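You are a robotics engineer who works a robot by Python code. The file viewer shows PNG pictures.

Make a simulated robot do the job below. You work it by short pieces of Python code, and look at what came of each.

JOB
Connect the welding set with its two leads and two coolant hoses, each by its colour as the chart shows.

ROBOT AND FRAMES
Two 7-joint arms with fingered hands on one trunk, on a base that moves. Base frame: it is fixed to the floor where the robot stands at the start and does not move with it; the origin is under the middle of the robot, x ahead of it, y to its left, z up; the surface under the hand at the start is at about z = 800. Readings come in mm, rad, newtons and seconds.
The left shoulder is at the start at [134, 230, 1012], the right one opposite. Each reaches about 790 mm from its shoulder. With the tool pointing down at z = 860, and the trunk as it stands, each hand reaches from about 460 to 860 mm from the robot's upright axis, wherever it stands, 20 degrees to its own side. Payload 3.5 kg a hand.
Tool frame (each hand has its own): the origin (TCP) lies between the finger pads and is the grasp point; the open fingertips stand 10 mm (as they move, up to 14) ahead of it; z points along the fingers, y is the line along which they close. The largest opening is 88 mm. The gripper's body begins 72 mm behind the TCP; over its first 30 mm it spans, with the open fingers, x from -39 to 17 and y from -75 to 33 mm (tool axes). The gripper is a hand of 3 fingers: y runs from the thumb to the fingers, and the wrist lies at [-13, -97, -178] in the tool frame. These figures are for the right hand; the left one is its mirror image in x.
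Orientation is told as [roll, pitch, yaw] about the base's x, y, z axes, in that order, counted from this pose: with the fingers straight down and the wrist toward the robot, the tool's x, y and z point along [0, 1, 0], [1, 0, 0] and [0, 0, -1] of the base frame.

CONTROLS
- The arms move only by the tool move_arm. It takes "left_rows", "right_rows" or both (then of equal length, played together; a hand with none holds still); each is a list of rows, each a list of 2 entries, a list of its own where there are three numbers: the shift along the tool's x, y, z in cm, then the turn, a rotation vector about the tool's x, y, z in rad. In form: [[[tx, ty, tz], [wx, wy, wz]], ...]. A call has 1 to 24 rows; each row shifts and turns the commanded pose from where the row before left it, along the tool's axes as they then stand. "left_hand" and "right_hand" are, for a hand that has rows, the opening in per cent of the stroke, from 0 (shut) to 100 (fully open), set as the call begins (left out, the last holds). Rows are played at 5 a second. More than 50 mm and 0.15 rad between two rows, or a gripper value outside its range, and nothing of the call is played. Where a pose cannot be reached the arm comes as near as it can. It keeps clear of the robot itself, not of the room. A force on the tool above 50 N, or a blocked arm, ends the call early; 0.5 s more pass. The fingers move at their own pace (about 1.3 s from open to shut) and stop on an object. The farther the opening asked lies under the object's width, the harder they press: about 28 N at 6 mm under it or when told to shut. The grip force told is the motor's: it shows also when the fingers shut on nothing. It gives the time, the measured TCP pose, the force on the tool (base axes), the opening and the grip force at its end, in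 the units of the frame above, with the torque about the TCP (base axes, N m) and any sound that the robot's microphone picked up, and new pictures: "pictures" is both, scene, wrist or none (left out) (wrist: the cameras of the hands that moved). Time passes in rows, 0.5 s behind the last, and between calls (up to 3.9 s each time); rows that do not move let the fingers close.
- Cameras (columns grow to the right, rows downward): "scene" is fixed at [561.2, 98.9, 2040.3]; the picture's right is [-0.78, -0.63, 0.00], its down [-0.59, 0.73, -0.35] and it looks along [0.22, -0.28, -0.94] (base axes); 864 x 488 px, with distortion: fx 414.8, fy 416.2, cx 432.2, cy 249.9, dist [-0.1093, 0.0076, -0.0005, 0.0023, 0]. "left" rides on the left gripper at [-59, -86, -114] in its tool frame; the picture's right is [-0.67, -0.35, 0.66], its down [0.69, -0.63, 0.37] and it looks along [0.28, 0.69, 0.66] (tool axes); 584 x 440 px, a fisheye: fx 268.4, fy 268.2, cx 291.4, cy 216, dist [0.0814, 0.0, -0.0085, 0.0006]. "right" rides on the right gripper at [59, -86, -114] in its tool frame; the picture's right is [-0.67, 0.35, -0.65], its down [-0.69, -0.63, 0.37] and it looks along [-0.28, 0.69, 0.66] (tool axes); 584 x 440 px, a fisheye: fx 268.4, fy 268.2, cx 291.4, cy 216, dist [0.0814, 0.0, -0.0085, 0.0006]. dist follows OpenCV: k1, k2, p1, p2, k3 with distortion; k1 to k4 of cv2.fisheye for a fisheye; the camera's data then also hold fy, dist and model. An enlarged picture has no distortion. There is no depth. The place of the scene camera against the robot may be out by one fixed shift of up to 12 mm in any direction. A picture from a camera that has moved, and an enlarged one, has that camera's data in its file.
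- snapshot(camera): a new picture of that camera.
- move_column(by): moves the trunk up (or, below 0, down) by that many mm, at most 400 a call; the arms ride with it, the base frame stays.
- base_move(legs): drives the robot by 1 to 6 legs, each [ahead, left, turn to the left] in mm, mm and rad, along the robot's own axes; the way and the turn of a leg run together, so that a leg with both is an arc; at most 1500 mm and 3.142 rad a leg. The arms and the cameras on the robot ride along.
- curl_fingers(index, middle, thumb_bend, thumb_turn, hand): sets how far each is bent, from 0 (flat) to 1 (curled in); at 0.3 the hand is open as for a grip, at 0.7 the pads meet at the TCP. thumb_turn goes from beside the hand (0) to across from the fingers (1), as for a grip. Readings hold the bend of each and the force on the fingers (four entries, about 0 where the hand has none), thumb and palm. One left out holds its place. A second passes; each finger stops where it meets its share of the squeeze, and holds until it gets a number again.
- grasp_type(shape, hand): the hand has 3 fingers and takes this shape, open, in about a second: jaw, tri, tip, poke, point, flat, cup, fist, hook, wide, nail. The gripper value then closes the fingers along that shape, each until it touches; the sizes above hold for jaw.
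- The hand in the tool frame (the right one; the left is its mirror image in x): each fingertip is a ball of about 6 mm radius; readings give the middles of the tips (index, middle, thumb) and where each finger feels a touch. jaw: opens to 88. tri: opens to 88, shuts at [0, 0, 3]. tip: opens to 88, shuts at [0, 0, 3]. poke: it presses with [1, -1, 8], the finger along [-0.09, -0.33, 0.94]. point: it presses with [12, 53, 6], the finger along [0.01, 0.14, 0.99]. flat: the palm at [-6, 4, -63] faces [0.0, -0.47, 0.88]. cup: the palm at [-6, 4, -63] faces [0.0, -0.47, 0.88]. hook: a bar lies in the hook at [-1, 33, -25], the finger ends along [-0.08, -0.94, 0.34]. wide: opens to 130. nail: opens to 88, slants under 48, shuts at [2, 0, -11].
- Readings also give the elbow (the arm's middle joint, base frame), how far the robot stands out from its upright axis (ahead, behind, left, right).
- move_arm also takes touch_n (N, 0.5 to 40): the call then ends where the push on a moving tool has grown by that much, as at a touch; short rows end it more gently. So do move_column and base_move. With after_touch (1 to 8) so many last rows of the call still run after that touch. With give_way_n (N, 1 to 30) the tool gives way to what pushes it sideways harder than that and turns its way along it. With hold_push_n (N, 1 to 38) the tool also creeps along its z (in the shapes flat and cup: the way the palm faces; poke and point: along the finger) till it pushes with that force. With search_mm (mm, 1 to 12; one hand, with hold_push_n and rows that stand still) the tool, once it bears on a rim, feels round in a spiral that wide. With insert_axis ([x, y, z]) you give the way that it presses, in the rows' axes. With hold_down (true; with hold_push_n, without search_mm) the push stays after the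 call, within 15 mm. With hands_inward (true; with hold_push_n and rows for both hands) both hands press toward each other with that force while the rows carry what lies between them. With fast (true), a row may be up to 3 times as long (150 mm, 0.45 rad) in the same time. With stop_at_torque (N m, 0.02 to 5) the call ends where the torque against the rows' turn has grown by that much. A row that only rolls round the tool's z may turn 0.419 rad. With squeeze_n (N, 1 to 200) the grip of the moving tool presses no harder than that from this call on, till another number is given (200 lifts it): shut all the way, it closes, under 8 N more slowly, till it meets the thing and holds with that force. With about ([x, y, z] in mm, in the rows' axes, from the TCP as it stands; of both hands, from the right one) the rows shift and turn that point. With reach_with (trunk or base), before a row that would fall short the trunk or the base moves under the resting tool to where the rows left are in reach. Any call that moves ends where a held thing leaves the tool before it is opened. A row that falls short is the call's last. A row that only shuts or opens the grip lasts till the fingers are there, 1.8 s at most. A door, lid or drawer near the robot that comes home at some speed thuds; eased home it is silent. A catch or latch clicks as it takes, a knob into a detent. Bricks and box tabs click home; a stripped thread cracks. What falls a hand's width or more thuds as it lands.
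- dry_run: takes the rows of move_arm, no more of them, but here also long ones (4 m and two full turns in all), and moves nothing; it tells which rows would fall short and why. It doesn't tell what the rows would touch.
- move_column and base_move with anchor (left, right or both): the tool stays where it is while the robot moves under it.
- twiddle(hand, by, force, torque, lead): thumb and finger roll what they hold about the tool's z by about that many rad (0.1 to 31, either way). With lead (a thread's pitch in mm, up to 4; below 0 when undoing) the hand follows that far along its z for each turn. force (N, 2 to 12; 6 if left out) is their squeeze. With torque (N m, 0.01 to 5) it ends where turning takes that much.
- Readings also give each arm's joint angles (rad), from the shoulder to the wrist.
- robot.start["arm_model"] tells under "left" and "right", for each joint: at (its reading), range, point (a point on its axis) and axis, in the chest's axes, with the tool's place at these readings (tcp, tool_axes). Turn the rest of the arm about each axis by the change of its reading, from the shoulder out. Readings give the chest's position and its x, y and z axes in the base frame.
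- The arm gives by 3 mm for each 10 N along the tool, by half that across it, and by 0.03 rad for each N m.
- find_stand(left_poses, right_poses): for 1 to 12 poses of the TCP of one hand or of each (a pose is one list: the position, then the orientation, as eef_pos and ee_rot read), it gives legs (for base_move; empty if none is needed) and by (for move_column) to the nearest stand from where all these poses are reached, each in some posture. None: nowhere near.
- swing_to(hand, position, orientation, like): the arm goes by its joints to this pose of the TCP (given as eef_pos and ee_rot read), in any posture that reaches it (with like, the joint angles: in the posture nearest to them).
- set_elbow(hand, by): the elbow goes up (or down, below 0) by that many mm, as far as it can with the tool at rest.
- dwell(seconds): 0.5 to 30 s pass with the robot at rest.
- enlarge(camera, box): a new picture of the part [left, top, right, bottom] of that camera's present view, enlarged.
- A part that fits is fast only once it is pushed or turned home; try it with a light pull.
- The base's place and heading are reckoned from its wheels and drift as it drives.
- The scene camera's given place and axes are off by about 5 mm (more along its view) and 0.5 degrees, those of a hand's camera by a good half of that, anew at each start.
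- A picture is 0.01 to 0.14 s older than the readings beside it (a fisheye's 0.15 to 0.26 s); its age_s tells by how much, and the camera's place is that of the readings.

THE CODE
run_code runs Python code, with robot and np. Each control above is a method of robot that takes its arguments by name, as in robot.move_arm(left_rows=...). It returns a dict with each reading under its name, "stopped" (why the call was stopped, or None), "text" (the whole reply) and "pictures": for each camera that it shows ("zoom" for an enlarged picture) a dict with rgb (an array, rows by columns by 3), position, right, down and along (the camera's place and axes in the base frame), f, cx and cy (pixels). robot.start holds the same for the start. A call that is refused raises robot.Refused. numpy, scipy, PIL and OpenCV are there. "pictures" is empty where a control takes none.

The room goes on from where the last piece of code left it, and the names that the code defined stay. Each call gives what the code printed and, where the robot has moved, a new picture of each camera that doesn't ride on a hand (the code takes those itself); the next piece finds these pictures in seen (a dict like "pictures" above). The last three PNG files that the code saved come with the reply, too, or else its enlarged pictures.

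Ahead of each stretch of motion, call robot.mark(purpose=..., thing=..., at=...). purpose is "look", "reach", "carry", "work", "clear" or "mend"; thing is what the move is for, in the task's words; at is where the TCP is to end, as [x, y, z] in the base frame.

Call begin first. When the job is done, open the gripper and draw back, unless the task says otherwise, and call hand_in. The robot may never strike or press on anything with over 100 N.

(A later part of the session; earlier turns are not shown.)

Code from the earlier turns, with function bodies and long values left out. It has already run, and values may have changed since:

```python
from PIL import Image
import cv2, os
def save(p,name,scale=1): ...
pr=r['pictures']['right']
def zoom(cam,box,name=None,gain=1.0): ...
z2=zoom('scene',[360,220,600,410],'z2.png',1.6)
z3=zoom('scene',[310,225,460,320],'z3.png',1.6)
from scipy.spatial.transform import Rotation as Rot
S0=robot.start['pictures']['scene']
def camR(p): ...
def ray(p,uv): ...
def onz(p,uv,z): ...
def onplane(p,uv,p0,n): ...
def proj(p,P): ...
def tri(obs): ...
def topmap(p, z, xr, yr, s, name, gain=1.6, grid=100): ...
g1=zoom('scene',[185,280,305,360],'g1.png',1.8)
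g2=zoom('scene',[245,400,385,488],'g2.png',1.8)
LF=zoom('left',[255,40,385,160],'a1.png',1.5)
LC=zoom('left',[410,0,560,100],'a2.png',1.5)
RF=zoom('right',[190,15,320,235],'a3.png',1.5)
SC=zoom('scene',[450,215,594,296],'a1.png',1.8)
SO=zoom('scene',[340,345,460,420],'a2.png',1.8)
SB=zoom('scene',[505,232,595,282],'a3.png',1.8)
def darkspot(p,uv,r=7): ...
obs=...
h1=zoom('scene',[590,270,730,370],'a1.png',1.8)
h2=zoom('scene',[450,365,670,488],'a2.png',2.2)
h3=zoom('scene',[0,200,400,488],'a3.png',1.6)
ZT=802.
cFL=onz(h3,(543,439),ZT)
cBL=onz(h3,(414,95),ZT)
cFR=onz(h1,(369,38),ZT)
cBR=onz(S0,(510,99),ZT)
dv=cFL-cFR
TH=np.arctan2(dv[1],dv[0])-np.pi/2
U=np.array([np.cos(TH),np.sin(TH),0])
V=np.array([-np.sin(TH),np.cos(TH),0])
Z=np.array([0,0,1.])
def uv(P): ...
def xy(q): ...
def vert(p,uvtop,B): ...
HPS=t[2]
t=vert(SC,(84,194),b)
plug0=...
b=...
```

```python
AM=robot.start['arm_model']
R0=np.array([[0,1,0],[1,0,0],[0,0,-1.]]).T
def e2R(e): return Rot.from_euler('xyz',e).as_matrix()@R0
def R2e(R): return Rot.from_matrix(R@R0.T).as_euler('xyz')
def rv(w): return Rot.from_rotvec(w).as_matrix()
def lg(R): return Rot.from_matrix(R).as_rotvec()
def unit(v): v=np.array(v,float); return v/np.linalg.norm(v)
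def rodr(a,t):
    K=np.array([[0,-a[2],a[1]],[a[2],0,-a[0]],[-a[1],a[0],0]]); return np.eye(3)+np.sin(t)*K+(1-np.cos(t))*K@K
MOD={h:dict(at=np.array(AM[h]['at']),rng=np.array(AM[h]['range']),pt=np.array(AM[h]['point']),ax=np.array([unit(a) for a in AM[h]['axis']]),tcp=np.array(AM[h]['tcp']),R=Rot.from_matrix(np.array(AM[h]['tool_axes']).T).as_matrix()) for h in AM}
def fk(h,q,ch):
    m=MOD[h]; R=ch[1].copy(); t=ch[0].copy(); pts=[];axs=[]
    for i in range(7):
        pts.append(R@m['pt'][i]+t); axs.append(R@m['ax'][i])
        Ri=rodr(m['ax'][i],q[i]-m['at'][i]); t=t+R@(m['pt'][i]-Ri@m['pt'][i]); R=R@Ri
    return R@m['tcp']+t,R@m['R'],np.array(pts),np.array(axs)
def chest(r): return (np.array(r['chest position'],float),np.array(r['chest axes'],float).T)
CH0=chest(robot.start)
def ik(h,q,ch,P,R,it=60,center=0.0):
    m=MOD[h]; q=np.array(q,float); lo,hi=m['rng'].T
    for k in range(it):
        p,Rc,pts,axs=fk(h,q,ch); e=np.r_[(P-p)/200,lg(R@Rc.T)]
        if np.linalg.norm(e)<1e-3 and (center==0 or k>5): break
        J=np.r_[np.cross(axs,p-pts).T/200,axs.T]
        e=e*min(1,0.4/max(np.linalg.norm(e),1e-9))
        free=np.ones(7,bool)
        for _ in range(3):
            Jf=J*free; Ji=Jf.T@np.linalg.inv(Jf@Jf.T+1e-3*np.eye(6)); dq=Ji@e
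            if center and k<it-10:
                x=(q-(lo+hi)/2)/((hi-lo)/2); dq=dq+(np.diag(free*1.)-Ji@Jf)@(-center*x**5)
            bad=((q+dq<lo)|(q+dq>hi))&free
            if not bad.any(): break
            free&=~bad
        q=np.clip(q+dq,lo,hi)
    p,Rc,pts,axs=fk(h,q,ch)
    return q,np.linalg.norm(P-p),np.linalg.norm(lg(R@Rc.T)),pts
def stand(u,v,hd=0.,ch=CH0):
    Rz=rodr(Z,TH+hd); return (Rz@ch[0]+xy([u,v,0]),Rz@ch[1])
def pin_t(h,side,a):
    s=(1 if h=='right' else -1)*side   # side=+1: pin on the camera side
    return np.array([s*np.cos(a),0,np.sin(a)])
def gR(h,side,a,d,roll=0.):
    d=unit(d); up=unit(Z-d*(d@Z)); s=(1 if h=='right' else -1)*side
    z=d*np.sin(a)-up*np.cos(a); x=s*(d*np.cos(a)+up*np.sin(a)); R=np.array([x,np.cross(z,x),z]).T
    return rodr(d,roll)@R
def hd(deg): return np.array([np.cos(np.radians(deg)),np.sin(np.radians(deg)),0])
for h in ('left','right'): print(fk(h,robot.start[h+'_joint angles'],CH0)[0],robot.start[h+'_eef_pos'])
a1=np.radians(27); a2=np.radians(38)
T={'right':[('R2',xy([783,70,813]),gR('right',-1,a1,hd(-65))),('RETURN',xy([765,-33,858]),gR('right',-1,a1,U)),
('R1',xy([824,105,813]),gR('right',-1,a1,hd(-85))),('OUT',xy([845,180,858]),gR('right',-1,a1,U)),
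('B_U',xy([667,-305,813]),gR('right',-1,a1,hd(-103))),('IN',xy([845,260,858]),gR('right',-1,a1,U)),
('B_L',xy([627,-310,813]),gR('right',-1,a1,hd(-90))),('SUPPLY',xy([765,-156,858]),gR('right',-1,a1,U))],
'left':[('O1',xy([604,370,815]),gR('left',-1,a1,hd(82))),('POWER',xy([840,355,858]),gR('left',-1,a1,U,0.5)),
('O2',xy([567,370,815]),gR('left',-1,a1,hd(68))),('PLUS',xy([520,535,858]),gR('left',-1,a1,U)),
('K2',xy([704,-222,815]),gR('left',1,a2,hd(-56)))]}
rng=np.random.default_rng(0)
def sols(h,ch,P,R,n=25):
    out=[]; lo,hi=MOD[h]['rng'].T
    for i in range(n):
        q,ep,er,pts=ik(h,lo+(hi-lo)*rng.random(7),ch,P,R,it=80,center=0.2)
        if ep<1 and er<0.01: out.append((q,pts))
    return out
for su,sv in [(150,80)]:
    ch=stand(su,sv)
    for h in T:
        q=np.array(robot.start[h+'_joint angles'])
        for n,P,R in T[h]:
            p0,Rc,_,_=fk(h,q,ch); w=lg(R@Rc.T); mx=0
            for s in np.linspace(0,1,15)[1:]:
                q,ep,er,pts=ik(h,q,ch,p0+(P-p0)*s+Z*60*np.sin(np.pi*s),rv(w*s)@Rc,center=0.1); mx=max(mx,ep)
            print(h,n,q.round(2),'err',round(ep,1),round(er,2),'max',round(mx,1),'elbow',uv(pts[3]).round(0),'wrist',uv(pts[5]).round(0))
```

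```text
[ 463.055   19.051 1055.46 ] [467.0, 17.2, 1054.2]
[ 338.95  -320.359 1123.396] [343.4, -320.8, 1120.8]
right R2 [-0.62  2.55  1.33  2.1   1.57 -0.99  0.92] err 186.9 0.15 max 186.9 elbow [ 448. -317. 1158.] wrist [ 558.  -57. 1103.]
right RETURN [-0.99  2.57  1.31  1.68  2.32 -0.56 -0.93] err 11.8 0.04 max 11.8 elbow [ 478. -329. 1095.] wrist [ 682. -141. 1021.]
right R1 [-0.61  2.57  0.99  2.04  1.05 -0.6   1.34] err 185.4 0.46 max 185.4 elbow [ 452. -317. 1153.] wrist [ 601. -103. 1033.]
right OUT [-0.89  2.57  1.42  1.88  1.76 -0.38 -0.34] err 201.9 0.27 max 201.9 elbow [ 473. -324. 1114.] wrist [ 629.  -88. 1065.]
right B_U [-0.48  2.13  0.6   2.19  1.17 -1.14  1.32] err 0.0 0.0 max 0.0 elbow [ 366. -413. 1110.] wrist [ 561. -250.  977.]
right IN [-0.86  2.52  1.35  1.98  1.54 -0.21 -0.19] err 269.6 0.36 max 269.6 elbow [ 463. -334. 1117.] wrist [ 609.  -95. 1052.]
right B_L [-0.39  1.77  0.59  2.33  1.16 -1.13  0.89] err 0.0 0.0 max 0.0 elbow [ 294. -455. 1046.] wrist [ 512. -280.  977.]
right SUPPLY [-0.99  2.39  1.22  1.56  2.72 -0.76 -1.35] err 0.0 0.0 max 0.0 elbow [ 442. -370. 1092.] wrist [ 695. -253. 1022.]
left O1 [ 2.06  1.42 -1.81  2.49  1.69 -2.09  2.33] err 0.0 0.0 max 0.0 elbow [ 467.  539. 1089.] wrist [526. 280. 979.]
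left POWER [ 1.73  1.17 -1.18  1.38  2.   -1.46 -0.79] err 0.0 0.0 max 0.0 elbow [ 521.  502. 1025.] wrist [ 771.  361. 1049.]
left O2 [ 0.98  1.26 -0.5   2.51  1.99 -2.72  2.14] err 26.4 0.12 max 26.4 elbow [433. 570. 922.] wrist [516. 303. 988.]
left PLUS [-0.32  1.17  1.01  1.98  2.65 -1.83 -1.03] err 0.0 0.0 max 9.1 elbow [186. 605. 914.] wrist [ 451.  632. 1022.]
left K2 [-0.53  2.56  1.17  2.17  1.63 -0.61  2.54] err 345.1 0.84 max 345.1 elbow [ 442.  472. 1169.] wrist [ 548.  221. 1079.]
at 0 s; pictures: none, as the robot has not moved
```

```python
import time
t0=time.time()
ch=stand(150,80)
for h in T:
    for n,P,R in T[h]:
        s=sols(h,ch,P,R,20)
        print(h,n,len(s))
        seen_=[]
        for q,pts in s:
            if all(np.abs(q-x).max()>0.7 for x in seen_):
                seen_.append(q); print('    ',q.round(2),'elbow',uv(pts[3]).round(0))
print(time.time()-t0)
r=robot.dry_run(right_rows=[[[10,20,10],[0,0,0.3]]]); print(r)
print(robot.find_stand(right_poses=[list(P)+list(R2e(R)) for n,P,R in T['right']],left_poses=[list(P)+list(R2e(R)) for n,P,R in T['left']]))
```

```text
right R2 8
     [ 2.16  0.72 -1.81  1.71 -2.45  1.07 -2.6 ] elbow [ 573. -200. 1089.]
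     [ 1.13 -0.25 -0.02  1.67  2.25  1.99  1.85] elbow [468. -32. 785.]
     [ 1.17  0.03 -0.26  1.68  0.71 -2.03  0.33] elbow [503. -98. 791.]
     [ 2.24  0.7  -1.91  1.7   1.26 -0.99  1.15] elbow [ 569. -190. 1107.]
right RETURN 7
     [ 2.52 -0.31  2.37  1.79  1.45  1.94 -0.15] elbow [ 489.   58. 1088.]
     [ 1.19  0.71 -0.29  1.77 -2.47  1.76  1.75] elbow [ 521. -288.  857.]
     [ 2.24  1.2  -1.94  1.8  -1.13  0.5   2.03] elbow [ 508. -325. 1118.]
     [ 1.17  0.66 -0.24  1.77  1.75 -1.84 -0.29] elbow [ 521. -276.  846.]
right R1 13
     [ 1.36 -0.14 -0.21  1.27  2.22  1.93  2.45] elbow [516. -38. 837.]
     [ 2.44  0.3  -2.26  1.28 -1.9   0.91 -2.34] elbow [ 550.  -64. 1127.]
     [ 2.14  0.45 -1.75  1.29  1.47 -1.33  1.29] elbow [ 582. -120. 1063.]
     [ 1.35 -0.19 -0.14  1.27  0.25 -1.91  0.5 ] elbow [508. -27. 834.]
right OUT 13
     [ 2.4  -0.4   2.33  0.99  1.68  1.35  0.77] elbow [ 490.   68. 1048.]
     [ 1.72 -0.38  0.76  0.99  2.46  1.79  1.09] elbow [513.  30. 918.]
     [ 1.82  0.4  -1.04  1.   -2.01  1.12  2.04] elbow [ 588. -131.  983.]
     [ 1.69  0.27 -0.68  0.99  1.5  -1.35 -0.48] elbow [ 581. -112.  941.]
     [ 2.46  0.26 -2.51  0.99 -2.57 -0.56 -1.55] elbow [ 548.  -57. 1127.]
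     [ 2.37  0.35 -2.26  0.99 -0.21  0.53  1.62] elbow [ 561.  -84. 1114.]
right B_U 14
     [-0.16  2.42  0.13  2.21 -2.53  0.85 -2.07] elbow [ 384. -360. 1175.]
     [ 1.69  1.81 -1.52  2.3  -2.72  1.32 -2.61] elbow [ 364. -437. 1070.]
     [-0.43  2.15  0.53  2.19  1.17 -1.12  1.33] elbow [ 367. -410. 1116.]
     [0.62 0.65 0.26 2.26 2.52 2.43 2.06] elbow [ 389. -328.  761.]
     [ 1.02 -0.12  0.78  2.29  0.49 -2.35 -0.24] elbow [464. -96. 755.]
     [-0.74  2.08  0.88  2.17 -2.62  1.2  -2.51] elbow [ 362. -421. 1094.]
     [ 2.2  -0.29  2.09  2.3  -0.36 -1.39 -1.67] elbow [ 526.   32. 1019.]
     [ 0.55  0.99  0.12  2.26  1.3  -2.17  0.94] elbow [ 368. -399.  824.]
     [0.88 0.06 0.61 2.28 1.94 2.49 1.29] elbow [ 444. -156.  732.]
right IN 11
     [ 2.22 -0.37  2.02  0.52  1.75  1.2   1.22] elbow [ 512.   50. 1018.]
     [ 2.2   0.1  -1.93  0.52 -0.79  0.79  1.83] elbow [ 556.  -21. 1046.]
     [ 1.92 -0.33  0.82  0.51  2.58  1.4   1.4 ] elbow [525.  32. 973.]
     [ 2.06  0.11 -1.38  0.53  2.13 -0.94 -0.71] elbow [ 563.  -31. 1019.]
     [ 1.87 -0.04 -0.46  0.52  1.29 -1.25 -0.67] elbow [555. -16. 976.]
     [ 1.95  0.06 -0.95  0.52 -2.02  1.09  1.89] elbow [562. -28. 996.]
right B_L 14
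     [ 0.16  1.34  0.3   2.37 -2.77  1.59  2.91] elbow [ 292. -454.  913.]
     [ 0.48  0.63  0.45  2.39  1.43 -2.35  0.52] elbow [ 347. -335.  748.]
     [ 1.99  2.03 -1.9   2.43  1.03 -1.03  0.95] elbow [ 298. -446. 1076.]
     [ 1.25 -0.22  1.16  2.43  1.7   2.62  0.41] elbow [493. -58. 796.]
     [0.59 0.42 0.54 2.4  2.48 2.58 1.5 ] elbow [ 376. -277.  724.]
     [-0.92  1.84  1.06  2.31 -2.6   1.04 -2.76] elbow [ 298. -447. 1071.]
     [ 2.36 -0.04  2.27  2.41  1.91  1.59  0.07] elbow [ 545.  -17. 1088.]
     [ 0.27  2.31 -0.32  2.38 -2.67  0.68 -2.17] elbow [ 329. -389. 1171.]
     [-0.83  1.83  0.98  2.31  1.11 -1.05  0.93] elbow [ 297. -448. 1068.]
     [ 1.14 -0.17  1.06  2.42  0.89 -2.72 -0.36] elbow [481. -79. 774.]
right SUPPLY 9
     [ 2.23 -0.12  2.03  1.74  1.18  2.42 -0.57] elbow [ 549.   -7. 1048.]
     [ 1.24  1.32 -0.66  1.73  2.15 -1.22 -0.78] elbow [ 457. -404.  970.]
     [ 2.28  1.44 -2.1   1.74 -0.76  0.65  1.4 ] elbow [ 454. -378. 1116.]
     [-0.98  2.39  1.2   1.56  2.73 -0.76 -1.37] elbow [ 442. -369. 1094.]
     [ 1.13  1.21 -0.44  1.72 -1.85  1.39  1.65] elbow [ 462. -394.  934.]
left O1 9
     [-0.51  2.53  0.75  2.36  1.63 -1.62  2.17] elbow [ 438.  485. 1161.]
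     [ 1.51  1.4  -1.17  2.49  1.88 -2.49  2.41] elbow [ 463.  559. 1012.]
     [-0.58  2.49  0.84  2.36 -2.54  1.69 -1.99] elbow [ 439.  496. 1148.]
     [ 0.81 -0.31  0.23  2.46 -0.02 -2.43  0.26] elbow [399. 204. 732.]
     [ 2.31  1.37 -2.1   2.49  1.62 -1.92  2.31] elbow [ 468.  522. 1124.]
left POWER 11
     [ 1.68 -0.08  1.08  1.38  1.55  2.46 -0.17] elbow [561. 217. 915.]
     [ 2.24  1.16 -2.02  1.38 -1.35  1.01  1.56] elbow [ 515.  474. 1117.]
     [ 1.44  0.98 -0.6   1.37  1.83 -1.86 -0.67] elbow [531. 486. 950.]
     [1.32 0.49 0.13 1.36 2.66 2.54 0.53] elbow [550. 386. 866.]
left O2 0
left PLUS 12
     [-0.07  1.05  0.99  1.99  2.69 -2.13 -0.77] elbow [216. 593. 861.]
     [ 2.75  0.89  2.13  2.    0.5   1.78 -1.02] elbow [ 468.  426. 1222.]
     [ 2.3   0.67  1.99  2.02  0.3   2.52 -1.65] elbow [ 553.  385. 1129.]
     [-0.64  1.29  1.08  1.97 -1.35  1.55  0.93] elbow [167. 609. 980.]
     [ 2.28  0.65  1.98  2.02 -0.78 -2.59 -2.76] elbow [ 556.  384. 1121.]
     [ 0.77  2.5  -1.2   2.02 -2.67 -1.14 -2.43] elbow [ 246.  531. 1197.]
     [ 2.12  2.49 -1.91  2.02  2.8  -1.4  -1.57] elbow [ 167.  587. 1041.]
left K2 0
17.658909559249878
{'stopped': None, 'text': 'every row is in reach\nright fingertips at the last pose, as now bent (base frame): [[590.0, -230.0, 1021.0], [587.0, -243.0, 1020.0], [494.0, -205.0, 1021.0]]', 'every row is in reach': '', 'right fingertips at the last pose, as now bent (base frame)': [[590.0, -230.0, 1021.0], [587.0, -243.0, 1020.0], [494.0, -205.0, 1021.0]], 'pictures': {}}
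{'stopped': None, 'text': 'legs: None\nby: None', 'legs': None, 'by': None, 'pictures': {}}
at 0 s; pictures: scene
```

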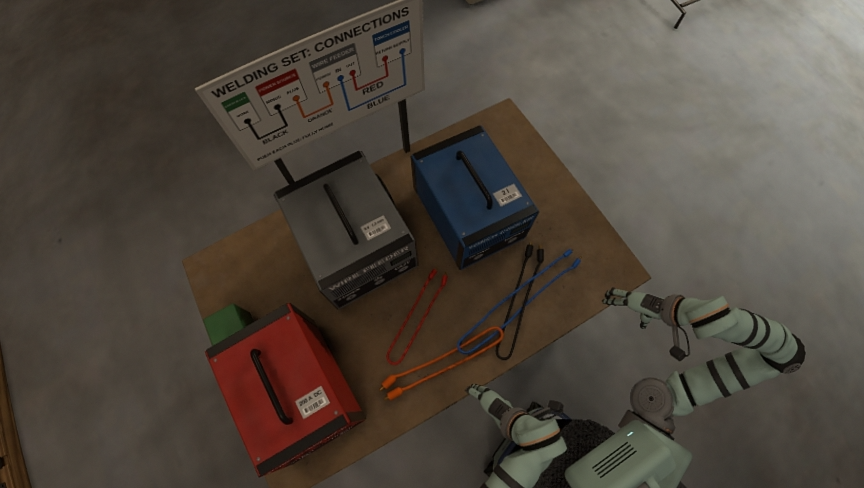

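```python
def pose(r,h): return np.array(r[h+'_eef_pos'],float),e2R(r[h+'_ee_rot'])
P,R=pose(robot.start,'right')
im=cv2.resize(pr['rgb'].astype(np.uint8),None,fx=2,fy=2,interpolation=cv2.INTER_CUBIC)
def dot(im,p,X,c,s=2,r=4):
    for q in proj(p,X): cv2.circle(im,(int(q[0]*s+s/2),int(q[1]*s+s/2)),r,c,1)
W=lambda t:(np.array(t,float)@R.T+P)
dot(im,pr,W(robot.start['right_fingertips']),(255,255,0),r=12)
dot(im,pr,W([[0,-14,4],[5,14,4],[-9,14,4]]),(255,0,255),r=20)
for side,a,c in((1,31,(0,255,0)),(-1,27,(255,0,0))):
    p=pin_t('right',side,np.radians(a))
    dot(im,pr,W([p*s for s in (-15,0,16)]),c,r=26)
    dot(im,pr,W([p*s for s in (24,32,50)]),c,r=8)
Image.fromarray(im).save('a1.png')
_=zoom('right',[200,140,480,400],'a2.png',1.5)
```

```text
at 0 s; pictures: a1.png, a2.png
```

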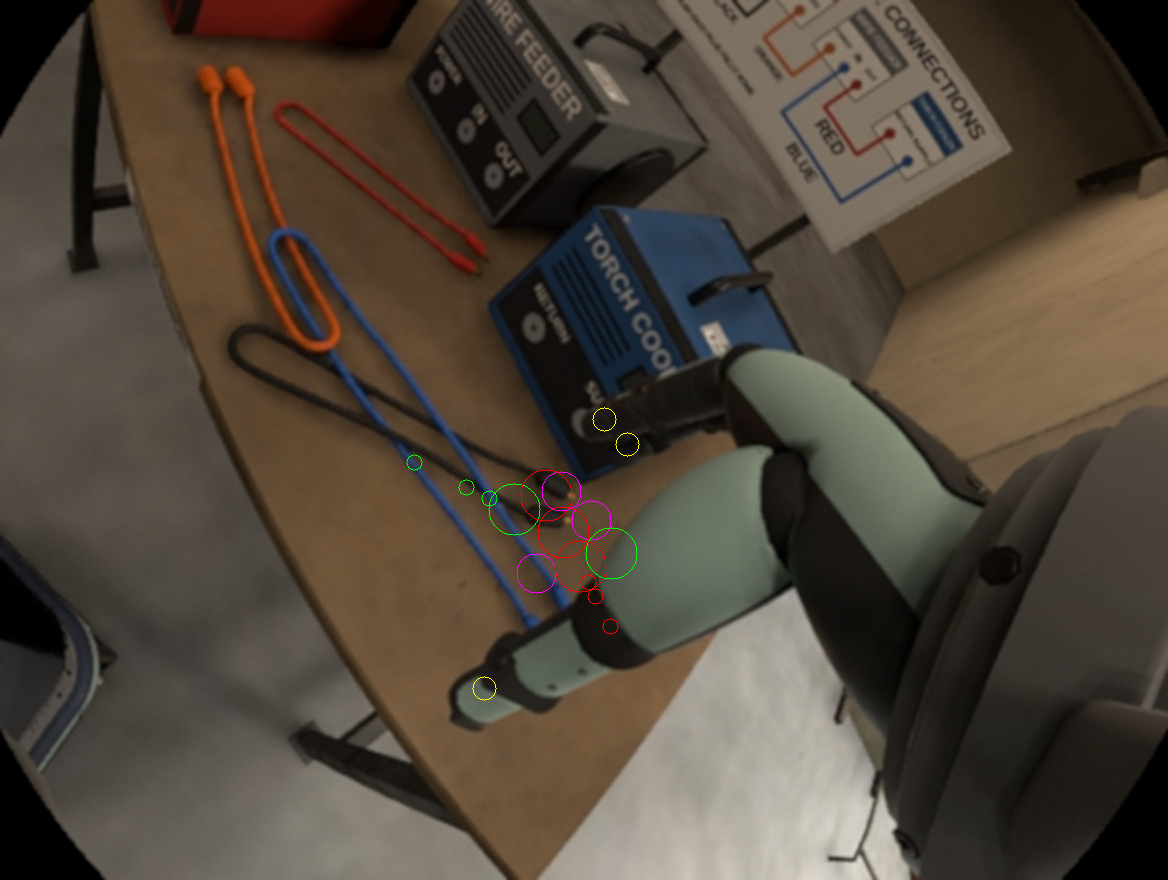

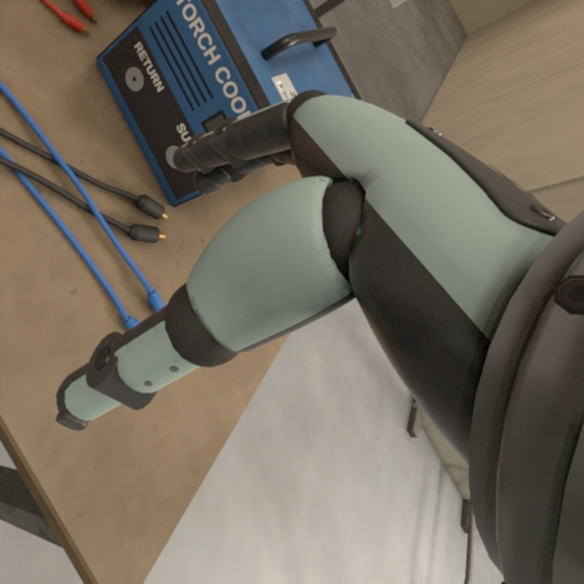

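```python
A_=np.radians(31)
def hdt(deg): return hd(deg+np.degrees(TH))
def GL(d,lean=0.): return gR('left',1,A_,d,np.radians(lean))
# check the sign of roll: where is the wrist for the left hand with the pin along +u
for roll in (-20,0,20): print(roll, uv(GL(U,roll)@np.array([13,-130,-222.])).round(0), uv(gR('right',1,A_,U,np.radians(roll))@np.array([-13,-130,-222.])).round(0))
def swivel_sols(h,ch,P,R,seeds):
    out=[]
    for q0 in seeds:
        q,ep,er,pts=ik(h,q0,ch,P,R,it=50,center=0.1)
        if ep<1 and er<0.01: out.append((q,pts))
    return out
def TL(ro=-25):
  return [('R2',xy([783,82,813]),GL(hdt(-44),9)),('RETURN',xy([765,-33,858]),GL(U,ro)),
('R1',xy([821,104,813]),GL(hdt(-63),9)),('OUT',xy([845,180,858]),GL(U,ro)),
('B_U',xy([666,-303,813]),GL(hdt(-82),9)),('IN',xy([845,260,858]),GL(U,ro)),
('K2',xy([704,-222,815]),GL(hdt(-35),0)),('MINUSpre',xy([480,650,858]),GL(U,ro)),
('B_L',xy([625,-310,813]),GL(hdt(-69),9)),('SUPPLY',xy([765,-156,858]),GL(U,ro)),('K1',xy([560,-50,815]),GL(hdt(-80),0))]
seeds=[[2.3,0.6,-1.8,1.6,-1.2,1.8,-0.5],[2.3,0.6,-1.8,1.6,1.8,-1.8,2.3],[2.0,0.3,-1.2,1.3,-1.8,2,0.5]]
for su,sv,hh in [(110,-80,0),(130,-200,0)]:
    ch=stand(su,sv,hh); print('stand',su,sv,hh,'shoulder',uv(fk('left',np.zeros(7),ch)[2][1]).round(0))
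    for n,P,R in TL():
        s=swivel_sols('left',ch,P,R,seeds)
        print(n,len(s))
        for q,pts in s: print('    ',q.round(2),'elbow',uv(pts[3]).round(0),'wrist',uv(pts[5]).round(0))
```

```text
-20 [-125.  -59.  217.] [-125.  185.  128.]
0 [-125. -130.  184.] [-125.  130.  184.]
20 [-125. -185.  128.] [-125.   59.  217.]
stand 110 -80 0 shoulder [221. 160. 984.]
R2 3
     [ 2.34  0.9  -2.27  1.87 -2.71  1.19 -0.62] elbow [ 505.  244. 1133.] wrist [627.  68. 942.]
     [ 1.95  1.05 -1.74  1.88  1.09 -1.5   2.97] elbow [ 504.  303. 1052.] wrist [627.  68. 942.]
     [ 2.21  0.97 -2.09  1.87 -2.78  1.31 -0.78] elbow [ 506.  270. 1106.] wrist [627.  68. 942.]
RETURN 2
     [ 2.39  0.64 -2.01  1.51 -1.9   1.42 -0.39] elbow [ 516.  161. 1144.] wrist [ 663.  -59. 1031.]
     [ 2.2   0.7  -1.72  1.51 -2.21  1.69 -0.51] elbow [ 532.  188. 1099.] wrist [ 663.  -59. 1031.]
R1 3
     [ 2.13  1.11 -2.06  1.72 -2.73  0.77 -0.93] elbow [ 489.  311. 1089.] wrist [669. 142. 942.]
     [ 1.8   1.17 -1.59  1.72  0.9  -0.95  2.36] elbow [ 482.  341. 1029.] wrist [669. 141. 942.]
     [ 2.03  1.14 -1.92  1.72 -2.73  0.83 -1.05] elbow [ 487.  322. 1072.] wrist [669. 141. 942.]
OUT 3
     [ 2.21  1.03 -2.01  1.33 -1.93  1.27 -0.85] elbow [ 498.  283. 1109.] wrist [ 742.  154. 1031.]
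     [ 2.34  0.96 -2.25  1.33  2.02 -1.11  2.94] elbow [ 497.  262. 1133.] wrist [ 743.  154. 1031.]
     [ 2.03  1.07 -1.69  1.34 -2.17  1.46 -0.93] elbow [ 500.  302. 1074.] wrist [ 742.  154. 1031.]
B_U 3
     [ 2.43  0.12 -2.01  1.48 -2.48  1.   -0.73] elbow [ 494.   11. 1111.] wrist [ 534. -218.  942.]
     [ 2.05  0.21 -1.58  1.48  1.07 -1.39  2.72] elbow [ 534.   59. 1020.] wrist [ 534. -218.  942.]
     [ 2.32  0.17 -1.88  1.48 -2.58  1.12 -0.87] elbow [ 510.   28. 1089.] wrist [ 534. -218.  942.]
IN 3
     [ 2.16  1.17 -1.99  1.29 -1.9   1.21 -1.01] elbow [ 478.  322. 1100.] wrist [ 743.  234. 1031.]
     [ 2.01  1.2  -1.73  1.29  1.82 -1.35  2.84] elbow [ 477.  334. 1075.] wrist [ 743.  234. 1031.]
     [ 1.98  1.2  -1.67  1.3  -2.12  1.38 -1.08] elbow [ 477.  337. 1068.] wrist [ 742.  234. 1031.]
K2 2
     [ 2.46  0.04 -2.06  1.26 -2.04  1.45 -0.67] elbow [ 481.  -11. 1109.] wrist [ 564. -243.  961.]
     [ 2.34  0.09 -1.9   1.26 -2.28  1.63 -0.76] elbow [ 501.    8. 1087.] wrist [ 564. -243.  961.]
MINUSpre 3
     [ 2.1   2.37 -1.98  1.37 -1.65  1.14 -2.22] elbow [ 160.  437. 1052.] wrist [ 378.  624. 1031.]
     [ 1.84  2.33 -1.89  1.38  2.24 -1.01  1.46] elbow [ 168.  433. 1079.] wrist [ 378.  624. 1031.]
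     [ 2.03  2.35 -1.96  1.37 -1.59  1.1  -2.21] elbow [ 162.  436. 1060.] wrist [ 378.  624. 1031.]
B_L 3
     [ 2.56 -0.04 -2.01  1.47 -2.31  1.22 -0.63] elbow [ 455.  -36. 1124.] wrist [ 478. -257.  942.]
     [ 1.61 -0.05 -1.1   1.47  0.9  -2.11  2.78] elbow [498.  25. 888.] wrist [ 478. -257.  942.]
     [ 2.44  0.01 -1.89  1.47 -2.48  1.39 -0.76] elbow [ 479.  -18. 1102.] wrist [ 478. -257.  942.]
SUPPLY 2
     [ 2.38  0.25 -1.97  1.07 -1.79  1.53 -0.5 ] elbow [ 510.   48. 1113.] wrist [ 663. -182. 1031.]
     [ 2.25  0.29 -1.72  1.08 -2.13  1.73 -0.57] elbow [ 526.   66. 1083.] wrist [ 663. -182. 1031.]
K1 0
stand 130 -200 0 shoulder [241.  40. 984.]
R2 1
     [ 1.88  1.41 -1.76  2.    0.91 -1.25  2.77] elbow [ 452.  265. 1057.] wrist [627.  68. 942.]
RETURN 2
     [ 2.39  1.01 -2.07  1.81 -2.04  1.37 -0.41] elbow [ 504.  148. 1152.] wrist [ 663.  -59. 1031.]
     [ 2.15  1.08 -1.72  1.82 -2.28  1.64 -0.55] elbow [ 514.  176. 1101.] wrist [ 663.  -59. 1031.]
R1 3
     [ 2.06  1.42 -2.06  1.75 -2.69  0.54 -1.06] elbow [ 448.  261. 1081.] wrist [669. 142. 942.]
     [ 1.76  1.46 -1.65  1.75  0.87 -0.65  2.13] elbow [ 438.  278. 1044.] wrist [669. 141. 942.]
     [ 1.96  1.44 -1.92  1.75 -2.65  0.58 -1.17] elbow [ 444.  268. 1068.] wrist [669. 141. 942.]
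OUT 3
     [ 2.16  1.29 -2.01  1.36 -1.92  1.19 -1.04] elbow [ 474.  229. 1101.] wrist [ 742.  154. 1031.]
     [ 2.    1.32 -1.74  1.37  1.81 -1.32  2.78] elbow [ 472.  241. 1077.] wrist [ 743.  154. 1031.]
     [ 1.96  1.32 -1.67  1.37 -2.11  1.35 -1.11] elbow [ 472.  243. 1070.] wrist [ 743.  154. 1031.]
B_U 3
     [ 2.45  0.45 -2.09  1.97 -2.8   1.11 -0.54] elbow [ 530.  -17. 1147.] wrist [ 534. -218.  942.]
     [ 1.97  0.59 -1.6   1.98  1.   -1.5   2.85] elbow [ 568.   54. 1029.] wrist [ 534. -218.  942.]
     [ 2.34  0.51 -1.97  1.97 -2.84  1.22 -0.71] elbow [ 545.    6. 1122.] wrist [ 534. -218.  942.]
IN 3
     [ 2.09  1.36 -1.97  1.2  -1.81  1.13 -1.29] elbow [ 461.  248. 1087.] wrist [ 742.  234. 1031.]
     [ 1.93  1.38 -1.71  1.2   1.87 -1.24  2.51] elbow [ 458.  257. 1067.] wrist [ 743.  234. 1031.]
     [ 1.89  1.38 -1.64  1.2  -2.    1.27 -1.33] elbow [ 458.  259. 1062.] wrist [ 743.  234. 1031.]
K2 2
     [ 2.51  0.39 -2.12  1.81 -2.23  1.4  -0.41] elbow [ 519.  -39. 1159.] wrist [ 564. -243.  961.]
     [ 2.35  0.47 -1.94  1.81 -2.45  1.64 -0.57] elbow [ 542.   -7. 1124.] wrist [ 564. -243.  961.]
MINUSpre 0
B_L 3
     [ 2.61  0.24 -2.1   2.01 -2.58  1.3  -0.36] elbow [ 493.  -85. 1172.] wrist [ 478. -257.  942.]
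     [ 1.29  0.18 -0.97  2.    0.94 -2.43  2.78] elbow [507.  -1. 815.] wrist [ 478. -257.  942.]
     [ 2.47  0.32 -1.98  2.01 -2.7   1.48 -0.54] elbow [ 522.  -57. 1144.] wrist [ 478. -257.  942.]
SUPPLY 2
     [ 2.42  0.65 -2.01  1.6  -1.91  1.42 -0.33] elbow [ 532.   44. 1152.] wrist [ 663. -182. 1031.]
     [ 2.21  0.71 -1.71  1.6  -2.22  1.71 -0.45] elbow [ 550.   72. 1104.] wrist [ 663. -182. 1031.]
K1 0
at 0 s; pictures: none, as the robot has not moved
```

```python
def jac(h,q,ch):
    p,Rc,pts,axs=fk(h,q,ch); return p,Rc,pts,np.r_[np.cross(axs,p-pts).T/200,axs.T]
def ikfree(h,q,ch,P,R,it=40):
    q=np.array(q,float)
    for k in range(it):
        p,Rc,pts,J=jac(h,q,ch); e=np.r_[(P-p)/200,lg(R@Rc.T)]; n=np.linalg.norm(e)
        if n<2e-3: return q,pts,J
        q=q+J.T@np.linalg.solve(J@J.T+1e-3*np.eye(6),e*min(1,0.4/n))
    return None,None,None
def manifold(h,ch,P,R,q0,n=12,st=0.15):
    q,pts,J=ikfree(h,q0,ch,P,R)
    if q is None: return []
    out=[(q,pts)]; nv0=np.linalg.svd(J)[2][-1]
    for sg in (1,-1):
        qq=q.copy(); nv=nv0*sg
        for k in range(n):
            qq,pp,J=ikfree(h,qq+st*nv,ch,P,R,8)
            if qq is None: break
            n2=np.linalg.svd(J)[2][-1]; nv=n2*np.sign(n2@nv); out.append((qq,pp))
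    return out
def margin(h,q): lo,hi=MOD[h]['rng'].T; return np.minimum(q-lo,hi-q).min()
def best(h,ch,P,R,q0,zmin=960):
    m=[(margin(h,q),q,pts) for q,pts in manifold(h,ch,P,R,q0) if pts[3][2]>zmin]
    return max(m,key=lambda t:t[0]) if m else None
qL=[2.0,0.9,-1.6,1.6,1.6,-1.6,2.7]
t0=time.time()
for su,sv,hh in [(110,-100,0),(130,-220,0),(150,-300,0),(130,-220,0.37)]:
    ch=stand(su,sv,hh); print('stand',su,sv,hh)
    for i,(n,P,R) in enumerate(TL()):
        line=n.ljust(9)
        for ro in ((0,-20,-40,-60) if n in('RETURN','OUT','IN','SUPPLY','MINUSpre') else (0,)):
            b=best('left',ch,P,TL(ro)[i][2],qL)
            line+= ' | none' if b is None else ' | %d: %.2f e%s'%(ro,b[0],uv(b[2][3]).round(0))
        print(line, '' if b is None else b[1].round(2))
print(time.time()-t0)
```

```text
stand 110 -100 0
R2        | 0: 0.25 e[486. 316. 974.] [ 1.56  1.08 -1.23  1.89  1.03 -1.67  2.75]
RETURN    | 0: -0.19 e[ 455.  -19. 1169.] | -20: -0.12 e[ 459.   32. 1201.] | -40: -0.09 e[ 471.  106. 1210.] | -60: 0.02 e[ 482.  183. 1191.] [ 2.59  0.79 -2.48  1.71  2.32 -0.36  2.98]
R1        | 0: 0.79 e[464. 342. 961.] [ 1.43  1.16 -1.07  1.72  0.94 -1.1   2.09]
OUT       | 0: -0.07 e[ 510.  167. 1150.] | -20: 0.11 e[ 496.  222. 1150.] | -40: 0.33 e[ 482.  279. 1124.] | -60: 0.48 e[ 469.  326. 1069.] [ 1.98  1.24 -1.78  1.24  2.38 -0.98  2.5 ]
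B_U       | 0: 0.38 e[541.  68. 972.] [ 1.86  0.26 -1.39  1.57  0.99 -1.55  2.62]
IN        | 0: 0.04 e[495. 303. 964.] | -20: 0.24 e[ 479.  285. 1122.] | -40: 0.50 e[ 465.  320. 1094.] | -60: 0.57 e[ 456.  351. 1015.] [ 1.63  1.28 -1.22  1.05  2.28 -1.29  2.43]
K2        | 0: -0.00 e[ 398.  -95. 1143.] [ 2.81 -0.22 -2.57  1.34  2.39 -0.86  3.  ]
MINUSpre  | 0: 0.21 e[ 190.  389. 1147.] | -20: 0.30 e[ 199.  404. 1122.] | -40: 0.28 e[ 221.  429. 1048.] | none 
B_L       | 0: -0.03 e[528.  25. 968.] [ 1.88  0.12 -1.38  1.57  1.18 -1.98  3.03]
SUPPLY    | 0: -0.18 e[ 451.  -78. 1088.] | -20: -0.13 e[ 446.  -50. 1147.] | -40: -0.10 e[ 466.   12. 1180.] | -60: -0.12 e[ 490.   80. 1181.] [ 2.59  0.45 -2.41  1.5   2.48 -0.41  3.12]
K1        | 0: -0.04 e[483. 319. 965.] [ 1.51  1.08 -1.2   2.55  1.14 -1.72  2.74]
stand 130 -220 0
R2        | 0: 0.52 e[426. 270. 973.] [ 1.24  1.38 -0.96  1.98  0.94 -1.4   2.48]
RETURN    | 0: -0.27 e[ 474.  -72. 1213.] | -20: -0.21 e[ 474.    7. 1229.] | -40: -0.12 e[ 470.   89. 1219.] | -60: 0.12 e[ 459.  181. 1165.] [ 2.53  1.21 -2.43  1.84  2.14 -0.51  2.88]
R1        | 0: 0.80 e[416. 276. 970.] [ 1.18  1.4  -0.87  1.71  1.05 -0.84  1.76]
OUT       | 0: 0.08 e[490. 216. 970.] | -20: 0.28 e[ 477.  194. 1122.] | -40: 0.55 e[ 462.  228. 1086.] | -60: 0.60 e[ 456.  249. 1002.] [ 1.49  1.33 -1.01  1.06  2.25 -1.38  2.4 ]
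B_U       | 0: 0.28 e[564.  65. 980.] [ 1.78  0.64 -1.41  2.03  0.98 -1.61  2.72]
IN        | 0: 0.35 e[468. 236. 960.] | -20: 0.53 e[ 462.  226. 1089.] | -40: 0.73 e[ 457.  246. 1032.] | -60: 0.58 e[478. 230. 987.] [ 1.47  1.21 -0.76  0.62  2.23 -1.63  2.17]
K2        | 0: -0.42 e[ 428. -162. 1201.] [ 2.88  0.03 -2.59  1.85  1.8  -0.69  3.42]
MINUSpre  | 0: 0.36 e[ 247.  306. 1071.] | none | none | none 
B_L       | 0: -0.22 e[569.  13. 980.] [ 1.83  0.48 -1.44  2.08  1.26 -2.12  3.23]
SUPPLY    | 0: -0.19 e[ 455. -156. 1178.] | -20: -0.18 e[ 469.  -90. 1211.] | -40: -0.18 e[ 483.  -14. 1220.] | -60: -0.12 e[ 494.   62. 1201.] [ 2.63  0.79 -2.5   1.8   2.19 -0.32  3.12]
K1        | 0: -0.16 e[ 394.  245. 1148.] [ 2.66  1.5  -2.71  2.67  0.44 -0.88  2.87]
stand 150 -300 0
R2        | 0: 0.56 e[384. 220. 961.] [ 0.81  1.48 -0.52  1.95  0.94 -1.21  2.22]
RETURN    | 0: -0.38 e[ 492.  -84. 1231.] | -20: -0.26 e[ 477.    4. 1233.] | -40: -0.05 e[ 453.  110. 1185.] | -60: 0.26 e[ 429.  169. 1127.] [ 2.43  1.52 -2.3   1.87  2.12 -0.7   2.74]
R1        | 0: 0.87 e[393. 217. 970.] [ 0.91  1.5  -0.62  1.64  1.25 -0.7   1.42]
OUT       | 0: 0.28 e[472. 171. 967.] | -20: 0.47 e[ 464.  159. 1094.] | -40: 0.71 e[ 456.  178. 1048.] | -60: 0.70 e[472. 172. 972.] [ 1.31  1.27 -0.56  0.82  2.16 -1.66  2.28]
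B_U       | 0: 0.22 e[556.  68. 964.] [ 1.62  0.9  -1.32  2.29  0.94 -1.62  2.66]
IN        | 0: 0.56 e[458. 182. 971.] | -20: 0.78 e[ 462.  171. 1064.] | -40: 0.63 e[ 479.  166. 1020.] | none 
K2        | 0: -0.61 e[ 568.   26. 1063.] [ 2.03  0.86 -1.67  2.15  1.57 -2.01  3.62]
MINUSpre  | none | none | none | none 
B_L       | 0: -0.28 e[579.   9. 983.] [ 1.77  0.72 -1.46  2.37  1.24 -2.16  3.28]
SUPPLY    | 0: -0.30 e[ 479. -183. 1214.] | -20: -0.29 e[ 485. -106. 1235.] | -40: -0.23 e[ 488.  -23. 1230.] | -60: -0.02 e[ 486.   55. 1198.] [ 2.66  1.04 -2.58  1.93  2.09 -0.34  3.02]
K1        | 0: -0.12 e[231. 223. 968.] [ 2.76  2.42 -2.67  2.63  1.17 -0.97  1.58]
stand 130 -220 0.37
R2        | 0: 0.64 e[402. 243. 975.] [ 1.7   0.8  -1.32  1.56  0.94 -1.27  2.36]
RETURN    | 0: -0.01 e[ 428.  -47. 1147.] | -20: 0.07 e[ 428.   14. 1169.] | -40: 0.23 e[ 428.   80. 1168.] | -60: 0.34 e[ 425.  162. 1127.] [ 2.33  0.65 -2.07  1.38  2.45 -0.68  2.66]
R1        | 0: 1.20 e[403. 243. 983.] [ 1.73  0.8  -1.37  1.26  1.16 -0.7   1.62]
OUT       | 0: 0.47 e[462. 132. 966.] | -20: 0.58 e[ 456.  143. 1051.] | -40: 0.23 e[ 463.  134. 1017.] | none 
B_U       | 0: 0.57 e[476.  60. 983.] [ 1.92  0.17 -1.43  1.6   0.94 -1.28  2.42]
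IN        | 0: 0.52 e[ 456.  155. 1016.] | none | none | none 
K2        | 0: 0.05 e[ 373. -138. 1149.] [ 2.91 -0.28 -2.43  1.37  2.18 -0.68  2.92]
MINUSpre  | 0: 0.93 e[ 178.  348. 1027.] | none | none | none 
B_L       | 0: 0.17 e[475.  28. 977.] [ 1.93  0.06 -1.42  1.69  1.06 -1.74  2.83]
SUPPLY    | 0: -0.03 e[ 425. -110. 1078.] | -20: 0.04 e[ 421.  -81. 1131.] | -40: 0.13 e[ 431.  -19. 1155.] | -60: 0.22 e[ 444.   59. 1142.] [ 2.47  0.32 -2.17  1.28  2.61 -0.58  2.78]
K1        | 0: 0.16 e[ 362.  232. 1151.] [ 2.4   0.97 -2.16  2.35  0.6  -0.74  2.82]
6.238160610198975
at 0 s; pictures: none, as the robot has not moved
```

```python
A_=np.radians(33)
def TL2(ro=-20):
  return [('R2',xy([783,82,813]),GL(hdt(-44),9)),('RETURN',xy([765,-33,858]),GL(U,ro)),
('R1',xy([821,104,813]),GL(hdt(-63),9)),('OUT',xy([850,180,858]),GL(U,ro)),
('B_U',xy([666,-303,813]),GL(hdt(-82),9)),('IN',xy([850,260,858]),GL(U,ro)),
('O1',xy([604,372,815]),GL(hdt(103),0)),('POWER',xy([846,355,858]),GL(U,ro)),
('O2',xy([567,372,815]),GL(hdt(89),0)),('PLUSpre',xy([480,535,858]),GL(U,ro)),
('K2',xy([704,-222,815]),GL(hdt(-35),0)),('MINUSpre',xy([480,650,858]),GL(U,ro)),
('B_L',xy([625,-310,813]),GL(hdt(-69),9)),('SUPPLY',xy([765,-156,858]),GL(U,ro))]
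qF=[2.3,0.8,-2.0,1.6,-2.0,1.4,-0.5]
for su,sv,hh in [(120,-130,0),(130,-60,0),(130,-80,-0.2)]:
    ch=stand(su,sv,hh); print('stand',su,sv,hh)
    for n,P,R in TL2():
        q0=np.array(qF); 
        if n[0]=='O' and n!='OUT': q0[4:]=[-1.3,2.2,1.2]
        b=best('left',ch,P,R,q0,1040)
        print(n.ljust(9),'none' if b is None else ('%.2f'%b[0],b[1].round(2).tolist(),uv(b[2][3]).round(0).tolist(),uv(b[2][5]).round(0).tolist()))
# length of the black lead
pts=[(452,252),(438,290),(420,350),(400,420),(385,470)]
bl=[(545,92),(533,130),(517,180),(500,230),(485,275),(474,315),(471,335),(478,346),(490,348),(501,341),(510,318),(523,270),(537,220),(550,175),(565,135),(578,106)]
B=onz(z2,bl,808); print('black length',np.linalg.norm(np.diff(B,axis=0),axis=1).sum())
```

```text
stand 120 -130 0
R2        ('0.04', [2.42, 0.98, -2.46, 1.95, -2.82, 1.07, -0.45], [495.0, 218.0, 1150.0], [624.0, 72.0, 938.0])
RETURN    ('0.65', [2.28, 0.79, -1.86, 1.66, -2.21, 1.65, -0.44], [528.0, 161.0, 1124.0], [657.0, -75.0, 1025.0])
R1        ('0.12', [1.86, 1.31, -1.74, 1.77, -2.74, 0.76, -1.16], [464.0, 317.0, 1049.0], [667.0, 146.0, 938.0])
OUT       ('0.67', [2.13, 1.14, -1.9, 1.39, -2.14, 1.35, -0.88], [495.0, 265.0, 1095.0], [743.0, 138.0, 1025.0])
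B_U       ('0.28', [2.66, 0.11, -2.28, 1.72, -2.58, 0.8, -0.19], [467.0, -50.0, 1166.0], [534.0, -213.0, 938.0])
IN        ('0.72', [2.02, 1.27, -1.79, 1.32, -2.14, 1.3, -1.06], [472.0, 300.0, 1078.0], [743.0, 218.0, 1025.0])
O1        ('0.39', [2.07, 1.3, -2.17, 1.29, -2.15, 2.45, -0.33], [463.0, 310.0, 1078.0], [723.0, 289.0, 957.0])
POWER     ('0.80', [1.89, 1.36, -1.67, 1.14, -2.06, 1.22, -1.32], [453.0, 325.0, 1059.0], [739.0, 313.0, 1025.0])
O2        ('0.42', [2.12, 1.49, -2.14, 1.66, -2.33, 2.4, -0.29], [419.0, 342.0, 1089.0], [662.0, 263.0, 957.0])
PLUSpre   ('0.08', [1.31, 2.48, -1.63, 1.82, -1.37, 0.6, -1.81], [157.0, 346.0, 1145.0], [373.0, 492.0, 1025.0])
K2        ('0.56', [2.4, 0.24, -1.97, 1.55, -2.31, 1.57, -0.56], [518.0, -5.0, 1117.0], [560.0, -240.0, 957.0])
MINUSpre  ('0.34', [1.39, 2.22, -1.79, 1.2, -0.89, 0.76, -2.48], [214.0, 382.0, 1106.0], [373.0, 608.0, 1025.0])
B_L       ('0.36', [2.6, 0.08, -2.05, 1.74, -2.45, 1.24, -0.42], [472.0, -58.0, 1150.0], [476.0, -252.0, 938.0])
SUPPLY    ('0.68', [2.29, 0.42, -1.8, 1.31, -2.15, 1.75, -0.48], [538.0, 50.0, 1105.0], [658.0, -198.0, 1025.0])
stand 130 -60 0
R2        ('0.15', [2.45, 0.78, -2.41, 1.94, -2.72, 1.17, -0.4], [522.0, 228.0, 1157.0], [624.0, 72.0, 938.0])
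RETURN    ('0.67', [2.29, 0.6, -1.82, 1.53, -2.18, 1.72, -0.42], [547.0, 173.0, 1119.0], [657.0, -75.0, 1025.0])
R1        ('0.03', [1.99, 1.16, -1.85, 1.82, -2.83, 0.92, -1.01], [505.0, 348.0, 1064.0], [667.0, 146.0, 938.0])
OUT       ('0.67', [2.17, 1.02, -1.89, 1.45, -2.18, 1.44, -0.75], [521.0, 303.0, 1102.0], [743.0, 138.0, 1025.0])
B_U       ('0.41', [2.55, 0.01, -2.1, 1.47, -2.41, 0.91, -0.53], [485.0, -2.0, 1127.0], [534.0, -213.0, 938.0])
IN        ('0.65', [2.14, 1.18, -1.91, 1.45, -2.15, 1.34, -0.87], [496.0, 346.0, 1097.0], [743.0, 218.0, 1025.0])
O1        ('0.40', [2.13, 1.26, -2.17, 1.47, -2.01, 2.4, -0.07], [480.0, 368.0, 1090.0], [723.0, 289.0, 957.0])
POWER     ('0.73', [2.02, 1.34, -1.81, 1.36, -2.13, 1.27, -1.08], [466.0, 386.0, 1080.0], [739.0, 313.0, 1025.0])
O2        ('0.43', [2.16, 1.4, -2.13, 1.81, -2.18, 2.39, -0.06], [448.0, 395.0, 1097.0], [662.0, 263.0, 957.0])
PLUSpre   ('-0.04', [1.31, 2.61, -1.58, 2.12, -1.68, 0.61, -1.44], [138.0, 393.0, 1159.0], [373.0, 492.0, 1025.0])
K2        ('0.45', [2.35, 0.04, -1.87, 1.27, -2.33, 1.68, -0.72], [514.0, 14.0, 1083.0], [560.0, -240.0, 957.0])
MINUSpre  ('0.14', [1.34, 2.42, -1.7, 1.62, -1.15, 0.63, -2.1], [178.0, 427.0, 1134.0], [373.0, 607.0, 1025.0])
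B_L       ('0.35', [2.48, -0.05, -1.89, 1.45, -2.46, 1.39, -0.7], [485.0, -16.0, 1103.0], [476.0, -252.0, 938.0])
SUPPLY    ('0.59', [2.26, 0.19, -1.71, 1.04, -2.23, 1.87, -0.58], [537.0, 57.0, 1078.0], [658.0, -198.0, 1025.0])
stand 130 -80 -0.2
R2        ('-0.05', [2.52, 1.14, -2.61, 2.16, -2.91, 1.25, -0.39], [543.0, 231.0, 1163.0], [624.0, 72.0, 938.0])
RETURN    ('0.63', [2.32, 0.97, -1.93, 1.85, -2.23, 1.72, -0.3], [577.0, 177.0, 1136.0], [657.0, -75.0, 1025.0])
R1        ('-0.02', [1.66, 1.58, -1.56, 2.02, -2.88, 0.96, -1.13], [499.0, 353.0, 1044.0], [667.0, 146.0, 938.0])
OUT       ('0.58', [2.15, 1.44, -1.92, 1.69, -2.28, 1.48, -0.75], [525.0, 310.0, 1100.0], [743.0, 138.0, 1025.0])
B_U       ('0.28', [2.62, 0.22, -2.28, 1.8, -2.55, 0.97, -0.25], [508.0, -43.0, 1169.0], [534.0, -213.0, 938.0])
IN        ('0.62', [2.13, 1.6, -1.94, 1.63, -2.24, 1.36, -0.9], [493.0, 343.0, 1093.0], [743.0, 218.0, 1025.0])
O1        ('0.36', [2.06, 1.68, -2.13, 1.61, -2.25, 2.51, -0.17], [473.0, 362.0, 1080.0], [723.0, 289.0, 957.0])
POWER     ('0.71', [2.0, 1.73, -1.85, 1.49, -2.14, 1.24, -1.12], [462.0, 369.0, 1081.0], [739.0, 313.0, 1025.0])
O2        ('0.33', [2.15, 1.83, -2.18, 1.92, -2.46, 2.53, -0.23], [433.0, 385.0, 1081.0], [662.0, 263.0, 957.0])
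PLUSpre   ('-0.25', [1.39, 2.81, -1.86, 1.96, -1.35, 0.56, -1.88], [168.0, 337.0, 1153.0], [373.0, 492.0, 1025.0])
K2        ('0.55', [2.4, 0.35, -2.02, 1.65, -2.29, 1.65, -0.47], [556.0, -8.0, 1127.0], [560.0, -240.0, 957.0])
MINUSpre  ('-0.00', [1.51, 2.57, -2.01, 1.38, -0.89, 0.71, -2.51], [221.0, 383.0, 1120.0], [373.0, 608.0, 1025.0])
B_L       ('0.40', [2.54, 0.17, -2.05, 1.78, -2.47, 1.41, -0.45], [514.0, -57.0, 1146.0], [476.0, -252.0, 938.0])
SUPPLY    ('0.67', [2.3, 0.59, -1.85, 1.48, -2.15, 1.81, -0.34], [585.0, 63.0, 1118.0], [657.0, -198.0, 1025.0])
black length 677.4095571593708
at 0 s; pictures: none, as the robot has not moved
```

```python
def leg_to(r,u,v,hh=0.):
    x,y,th=r['robot x, y, heading']; d=(xy([u,v,0])[:2]-[x,y]); c,s=np.cos(th),np.sin(th)
    d=np.array([c*d[0]+s*d[1],-s*d[0]+c*d[1]]); w=TH+hh-th
    if abs(w)>1e-4:
        Vm=np.array([[np.sin(w),-(1-np.cos(w))],[1-np.cos(w),np.sin(w)]])/w; d=np.linalg.solve(Vm,d)
    return [float(d[0]),float(d[1]),float(w)]
leg=leg_to(robot.start,125,-100); print(leg)
robot.mark(purpose='reach',thing='red coolant hose',at=[float(x) for x in xy([592,-83,1054])])
last=robot.base_move(legs=[leg]); print(last['text'])
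x,y,th=last['robot x, y, heading']; print(uv([x,y,0]),np.degrees(th-TH))
L1=robot.snapshot(camera='left')['pictures']['left']; R1p=robot.snapshot(camera='right')['pictures']['right']
save(L1,'a1.png',1.5); save(R1p,'a2.png',1.5)
```

```text
[105.61034732381678, -122.81927551572089, -0.37040277498274177]
t: 2.1
left_eef_pos: [525.8, -285.6, 1052.9]
left_ee_rot: [0.003, 0.002, -0.361]
left_wrist_force: [-1.1, -0.1, -0.3]
left_wrist_torque: [0.0, 0.0, 0.01]
left_finger_gap: 88.0
left_gripper_force: 0.0
left_shape: jaw
left_bend: [0.3, 0.3, 0.3, 0.97]
left_finger forces: [0.0, 0.0, 0.1, 0.0, 0.1, 0.1]
left_fingertips: [[-5.7, 48.1, 2.0], [8.8, 49.7, 2.2], [0.4, -50.3, 1.4]]
left_joint angles: [2.534, 0.944, -1.328, 1.953, 2.307, -1.99, 2.224]
left_elbow: [526.7, 34.4, 1200.0]
right_eef_pos: [289.8, -558.8, 1120.5]
right_ee_rot: [0.002, 0.001, -0.364]
right_wrist_force: [0.4, 1.2, 0.1]
right_wrist_torque: [0.02, -0.01, -0.02]
right_finger_gap: 87.5
right_gripper_force: 0.1
right_shape: jaw
right_bend: [0.3, 0.3, 0.3, 0.97]
right_finger forces: [0.0, 0.0, 0.0, 0.0, 0.1, 0.0]
right_fingertips: [[4.5, 49.2, 1.8], [-8.7, 50.3, 2.9], [-0.1, -50.4, 0.4]]
right_joint angles: [1.393, 2.566, -0.276, 2.105, 2.868, -1.635, 0.962]
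right_elbow: [-64.4, -555.5, 1174.3]
trunk travel left (down, up): [-89.0, 365.0]
robot x, y, heading: [83.4, -139.3, -0.361]
stands out: [531.0, 260.0, 371.0, 521.0]
chest position: [154.0, -165.7, 996.2]
chest axes: [[0.878, -0.3315, -0.3452], [0.3535, 0.9354, 0.0008], [0.3227, -0.1227, 0.9385]]
[128.269 -99.535   0.   ] 0.5960351017353818
at 2 s; pictures: scene, a1.png, a2.png
```

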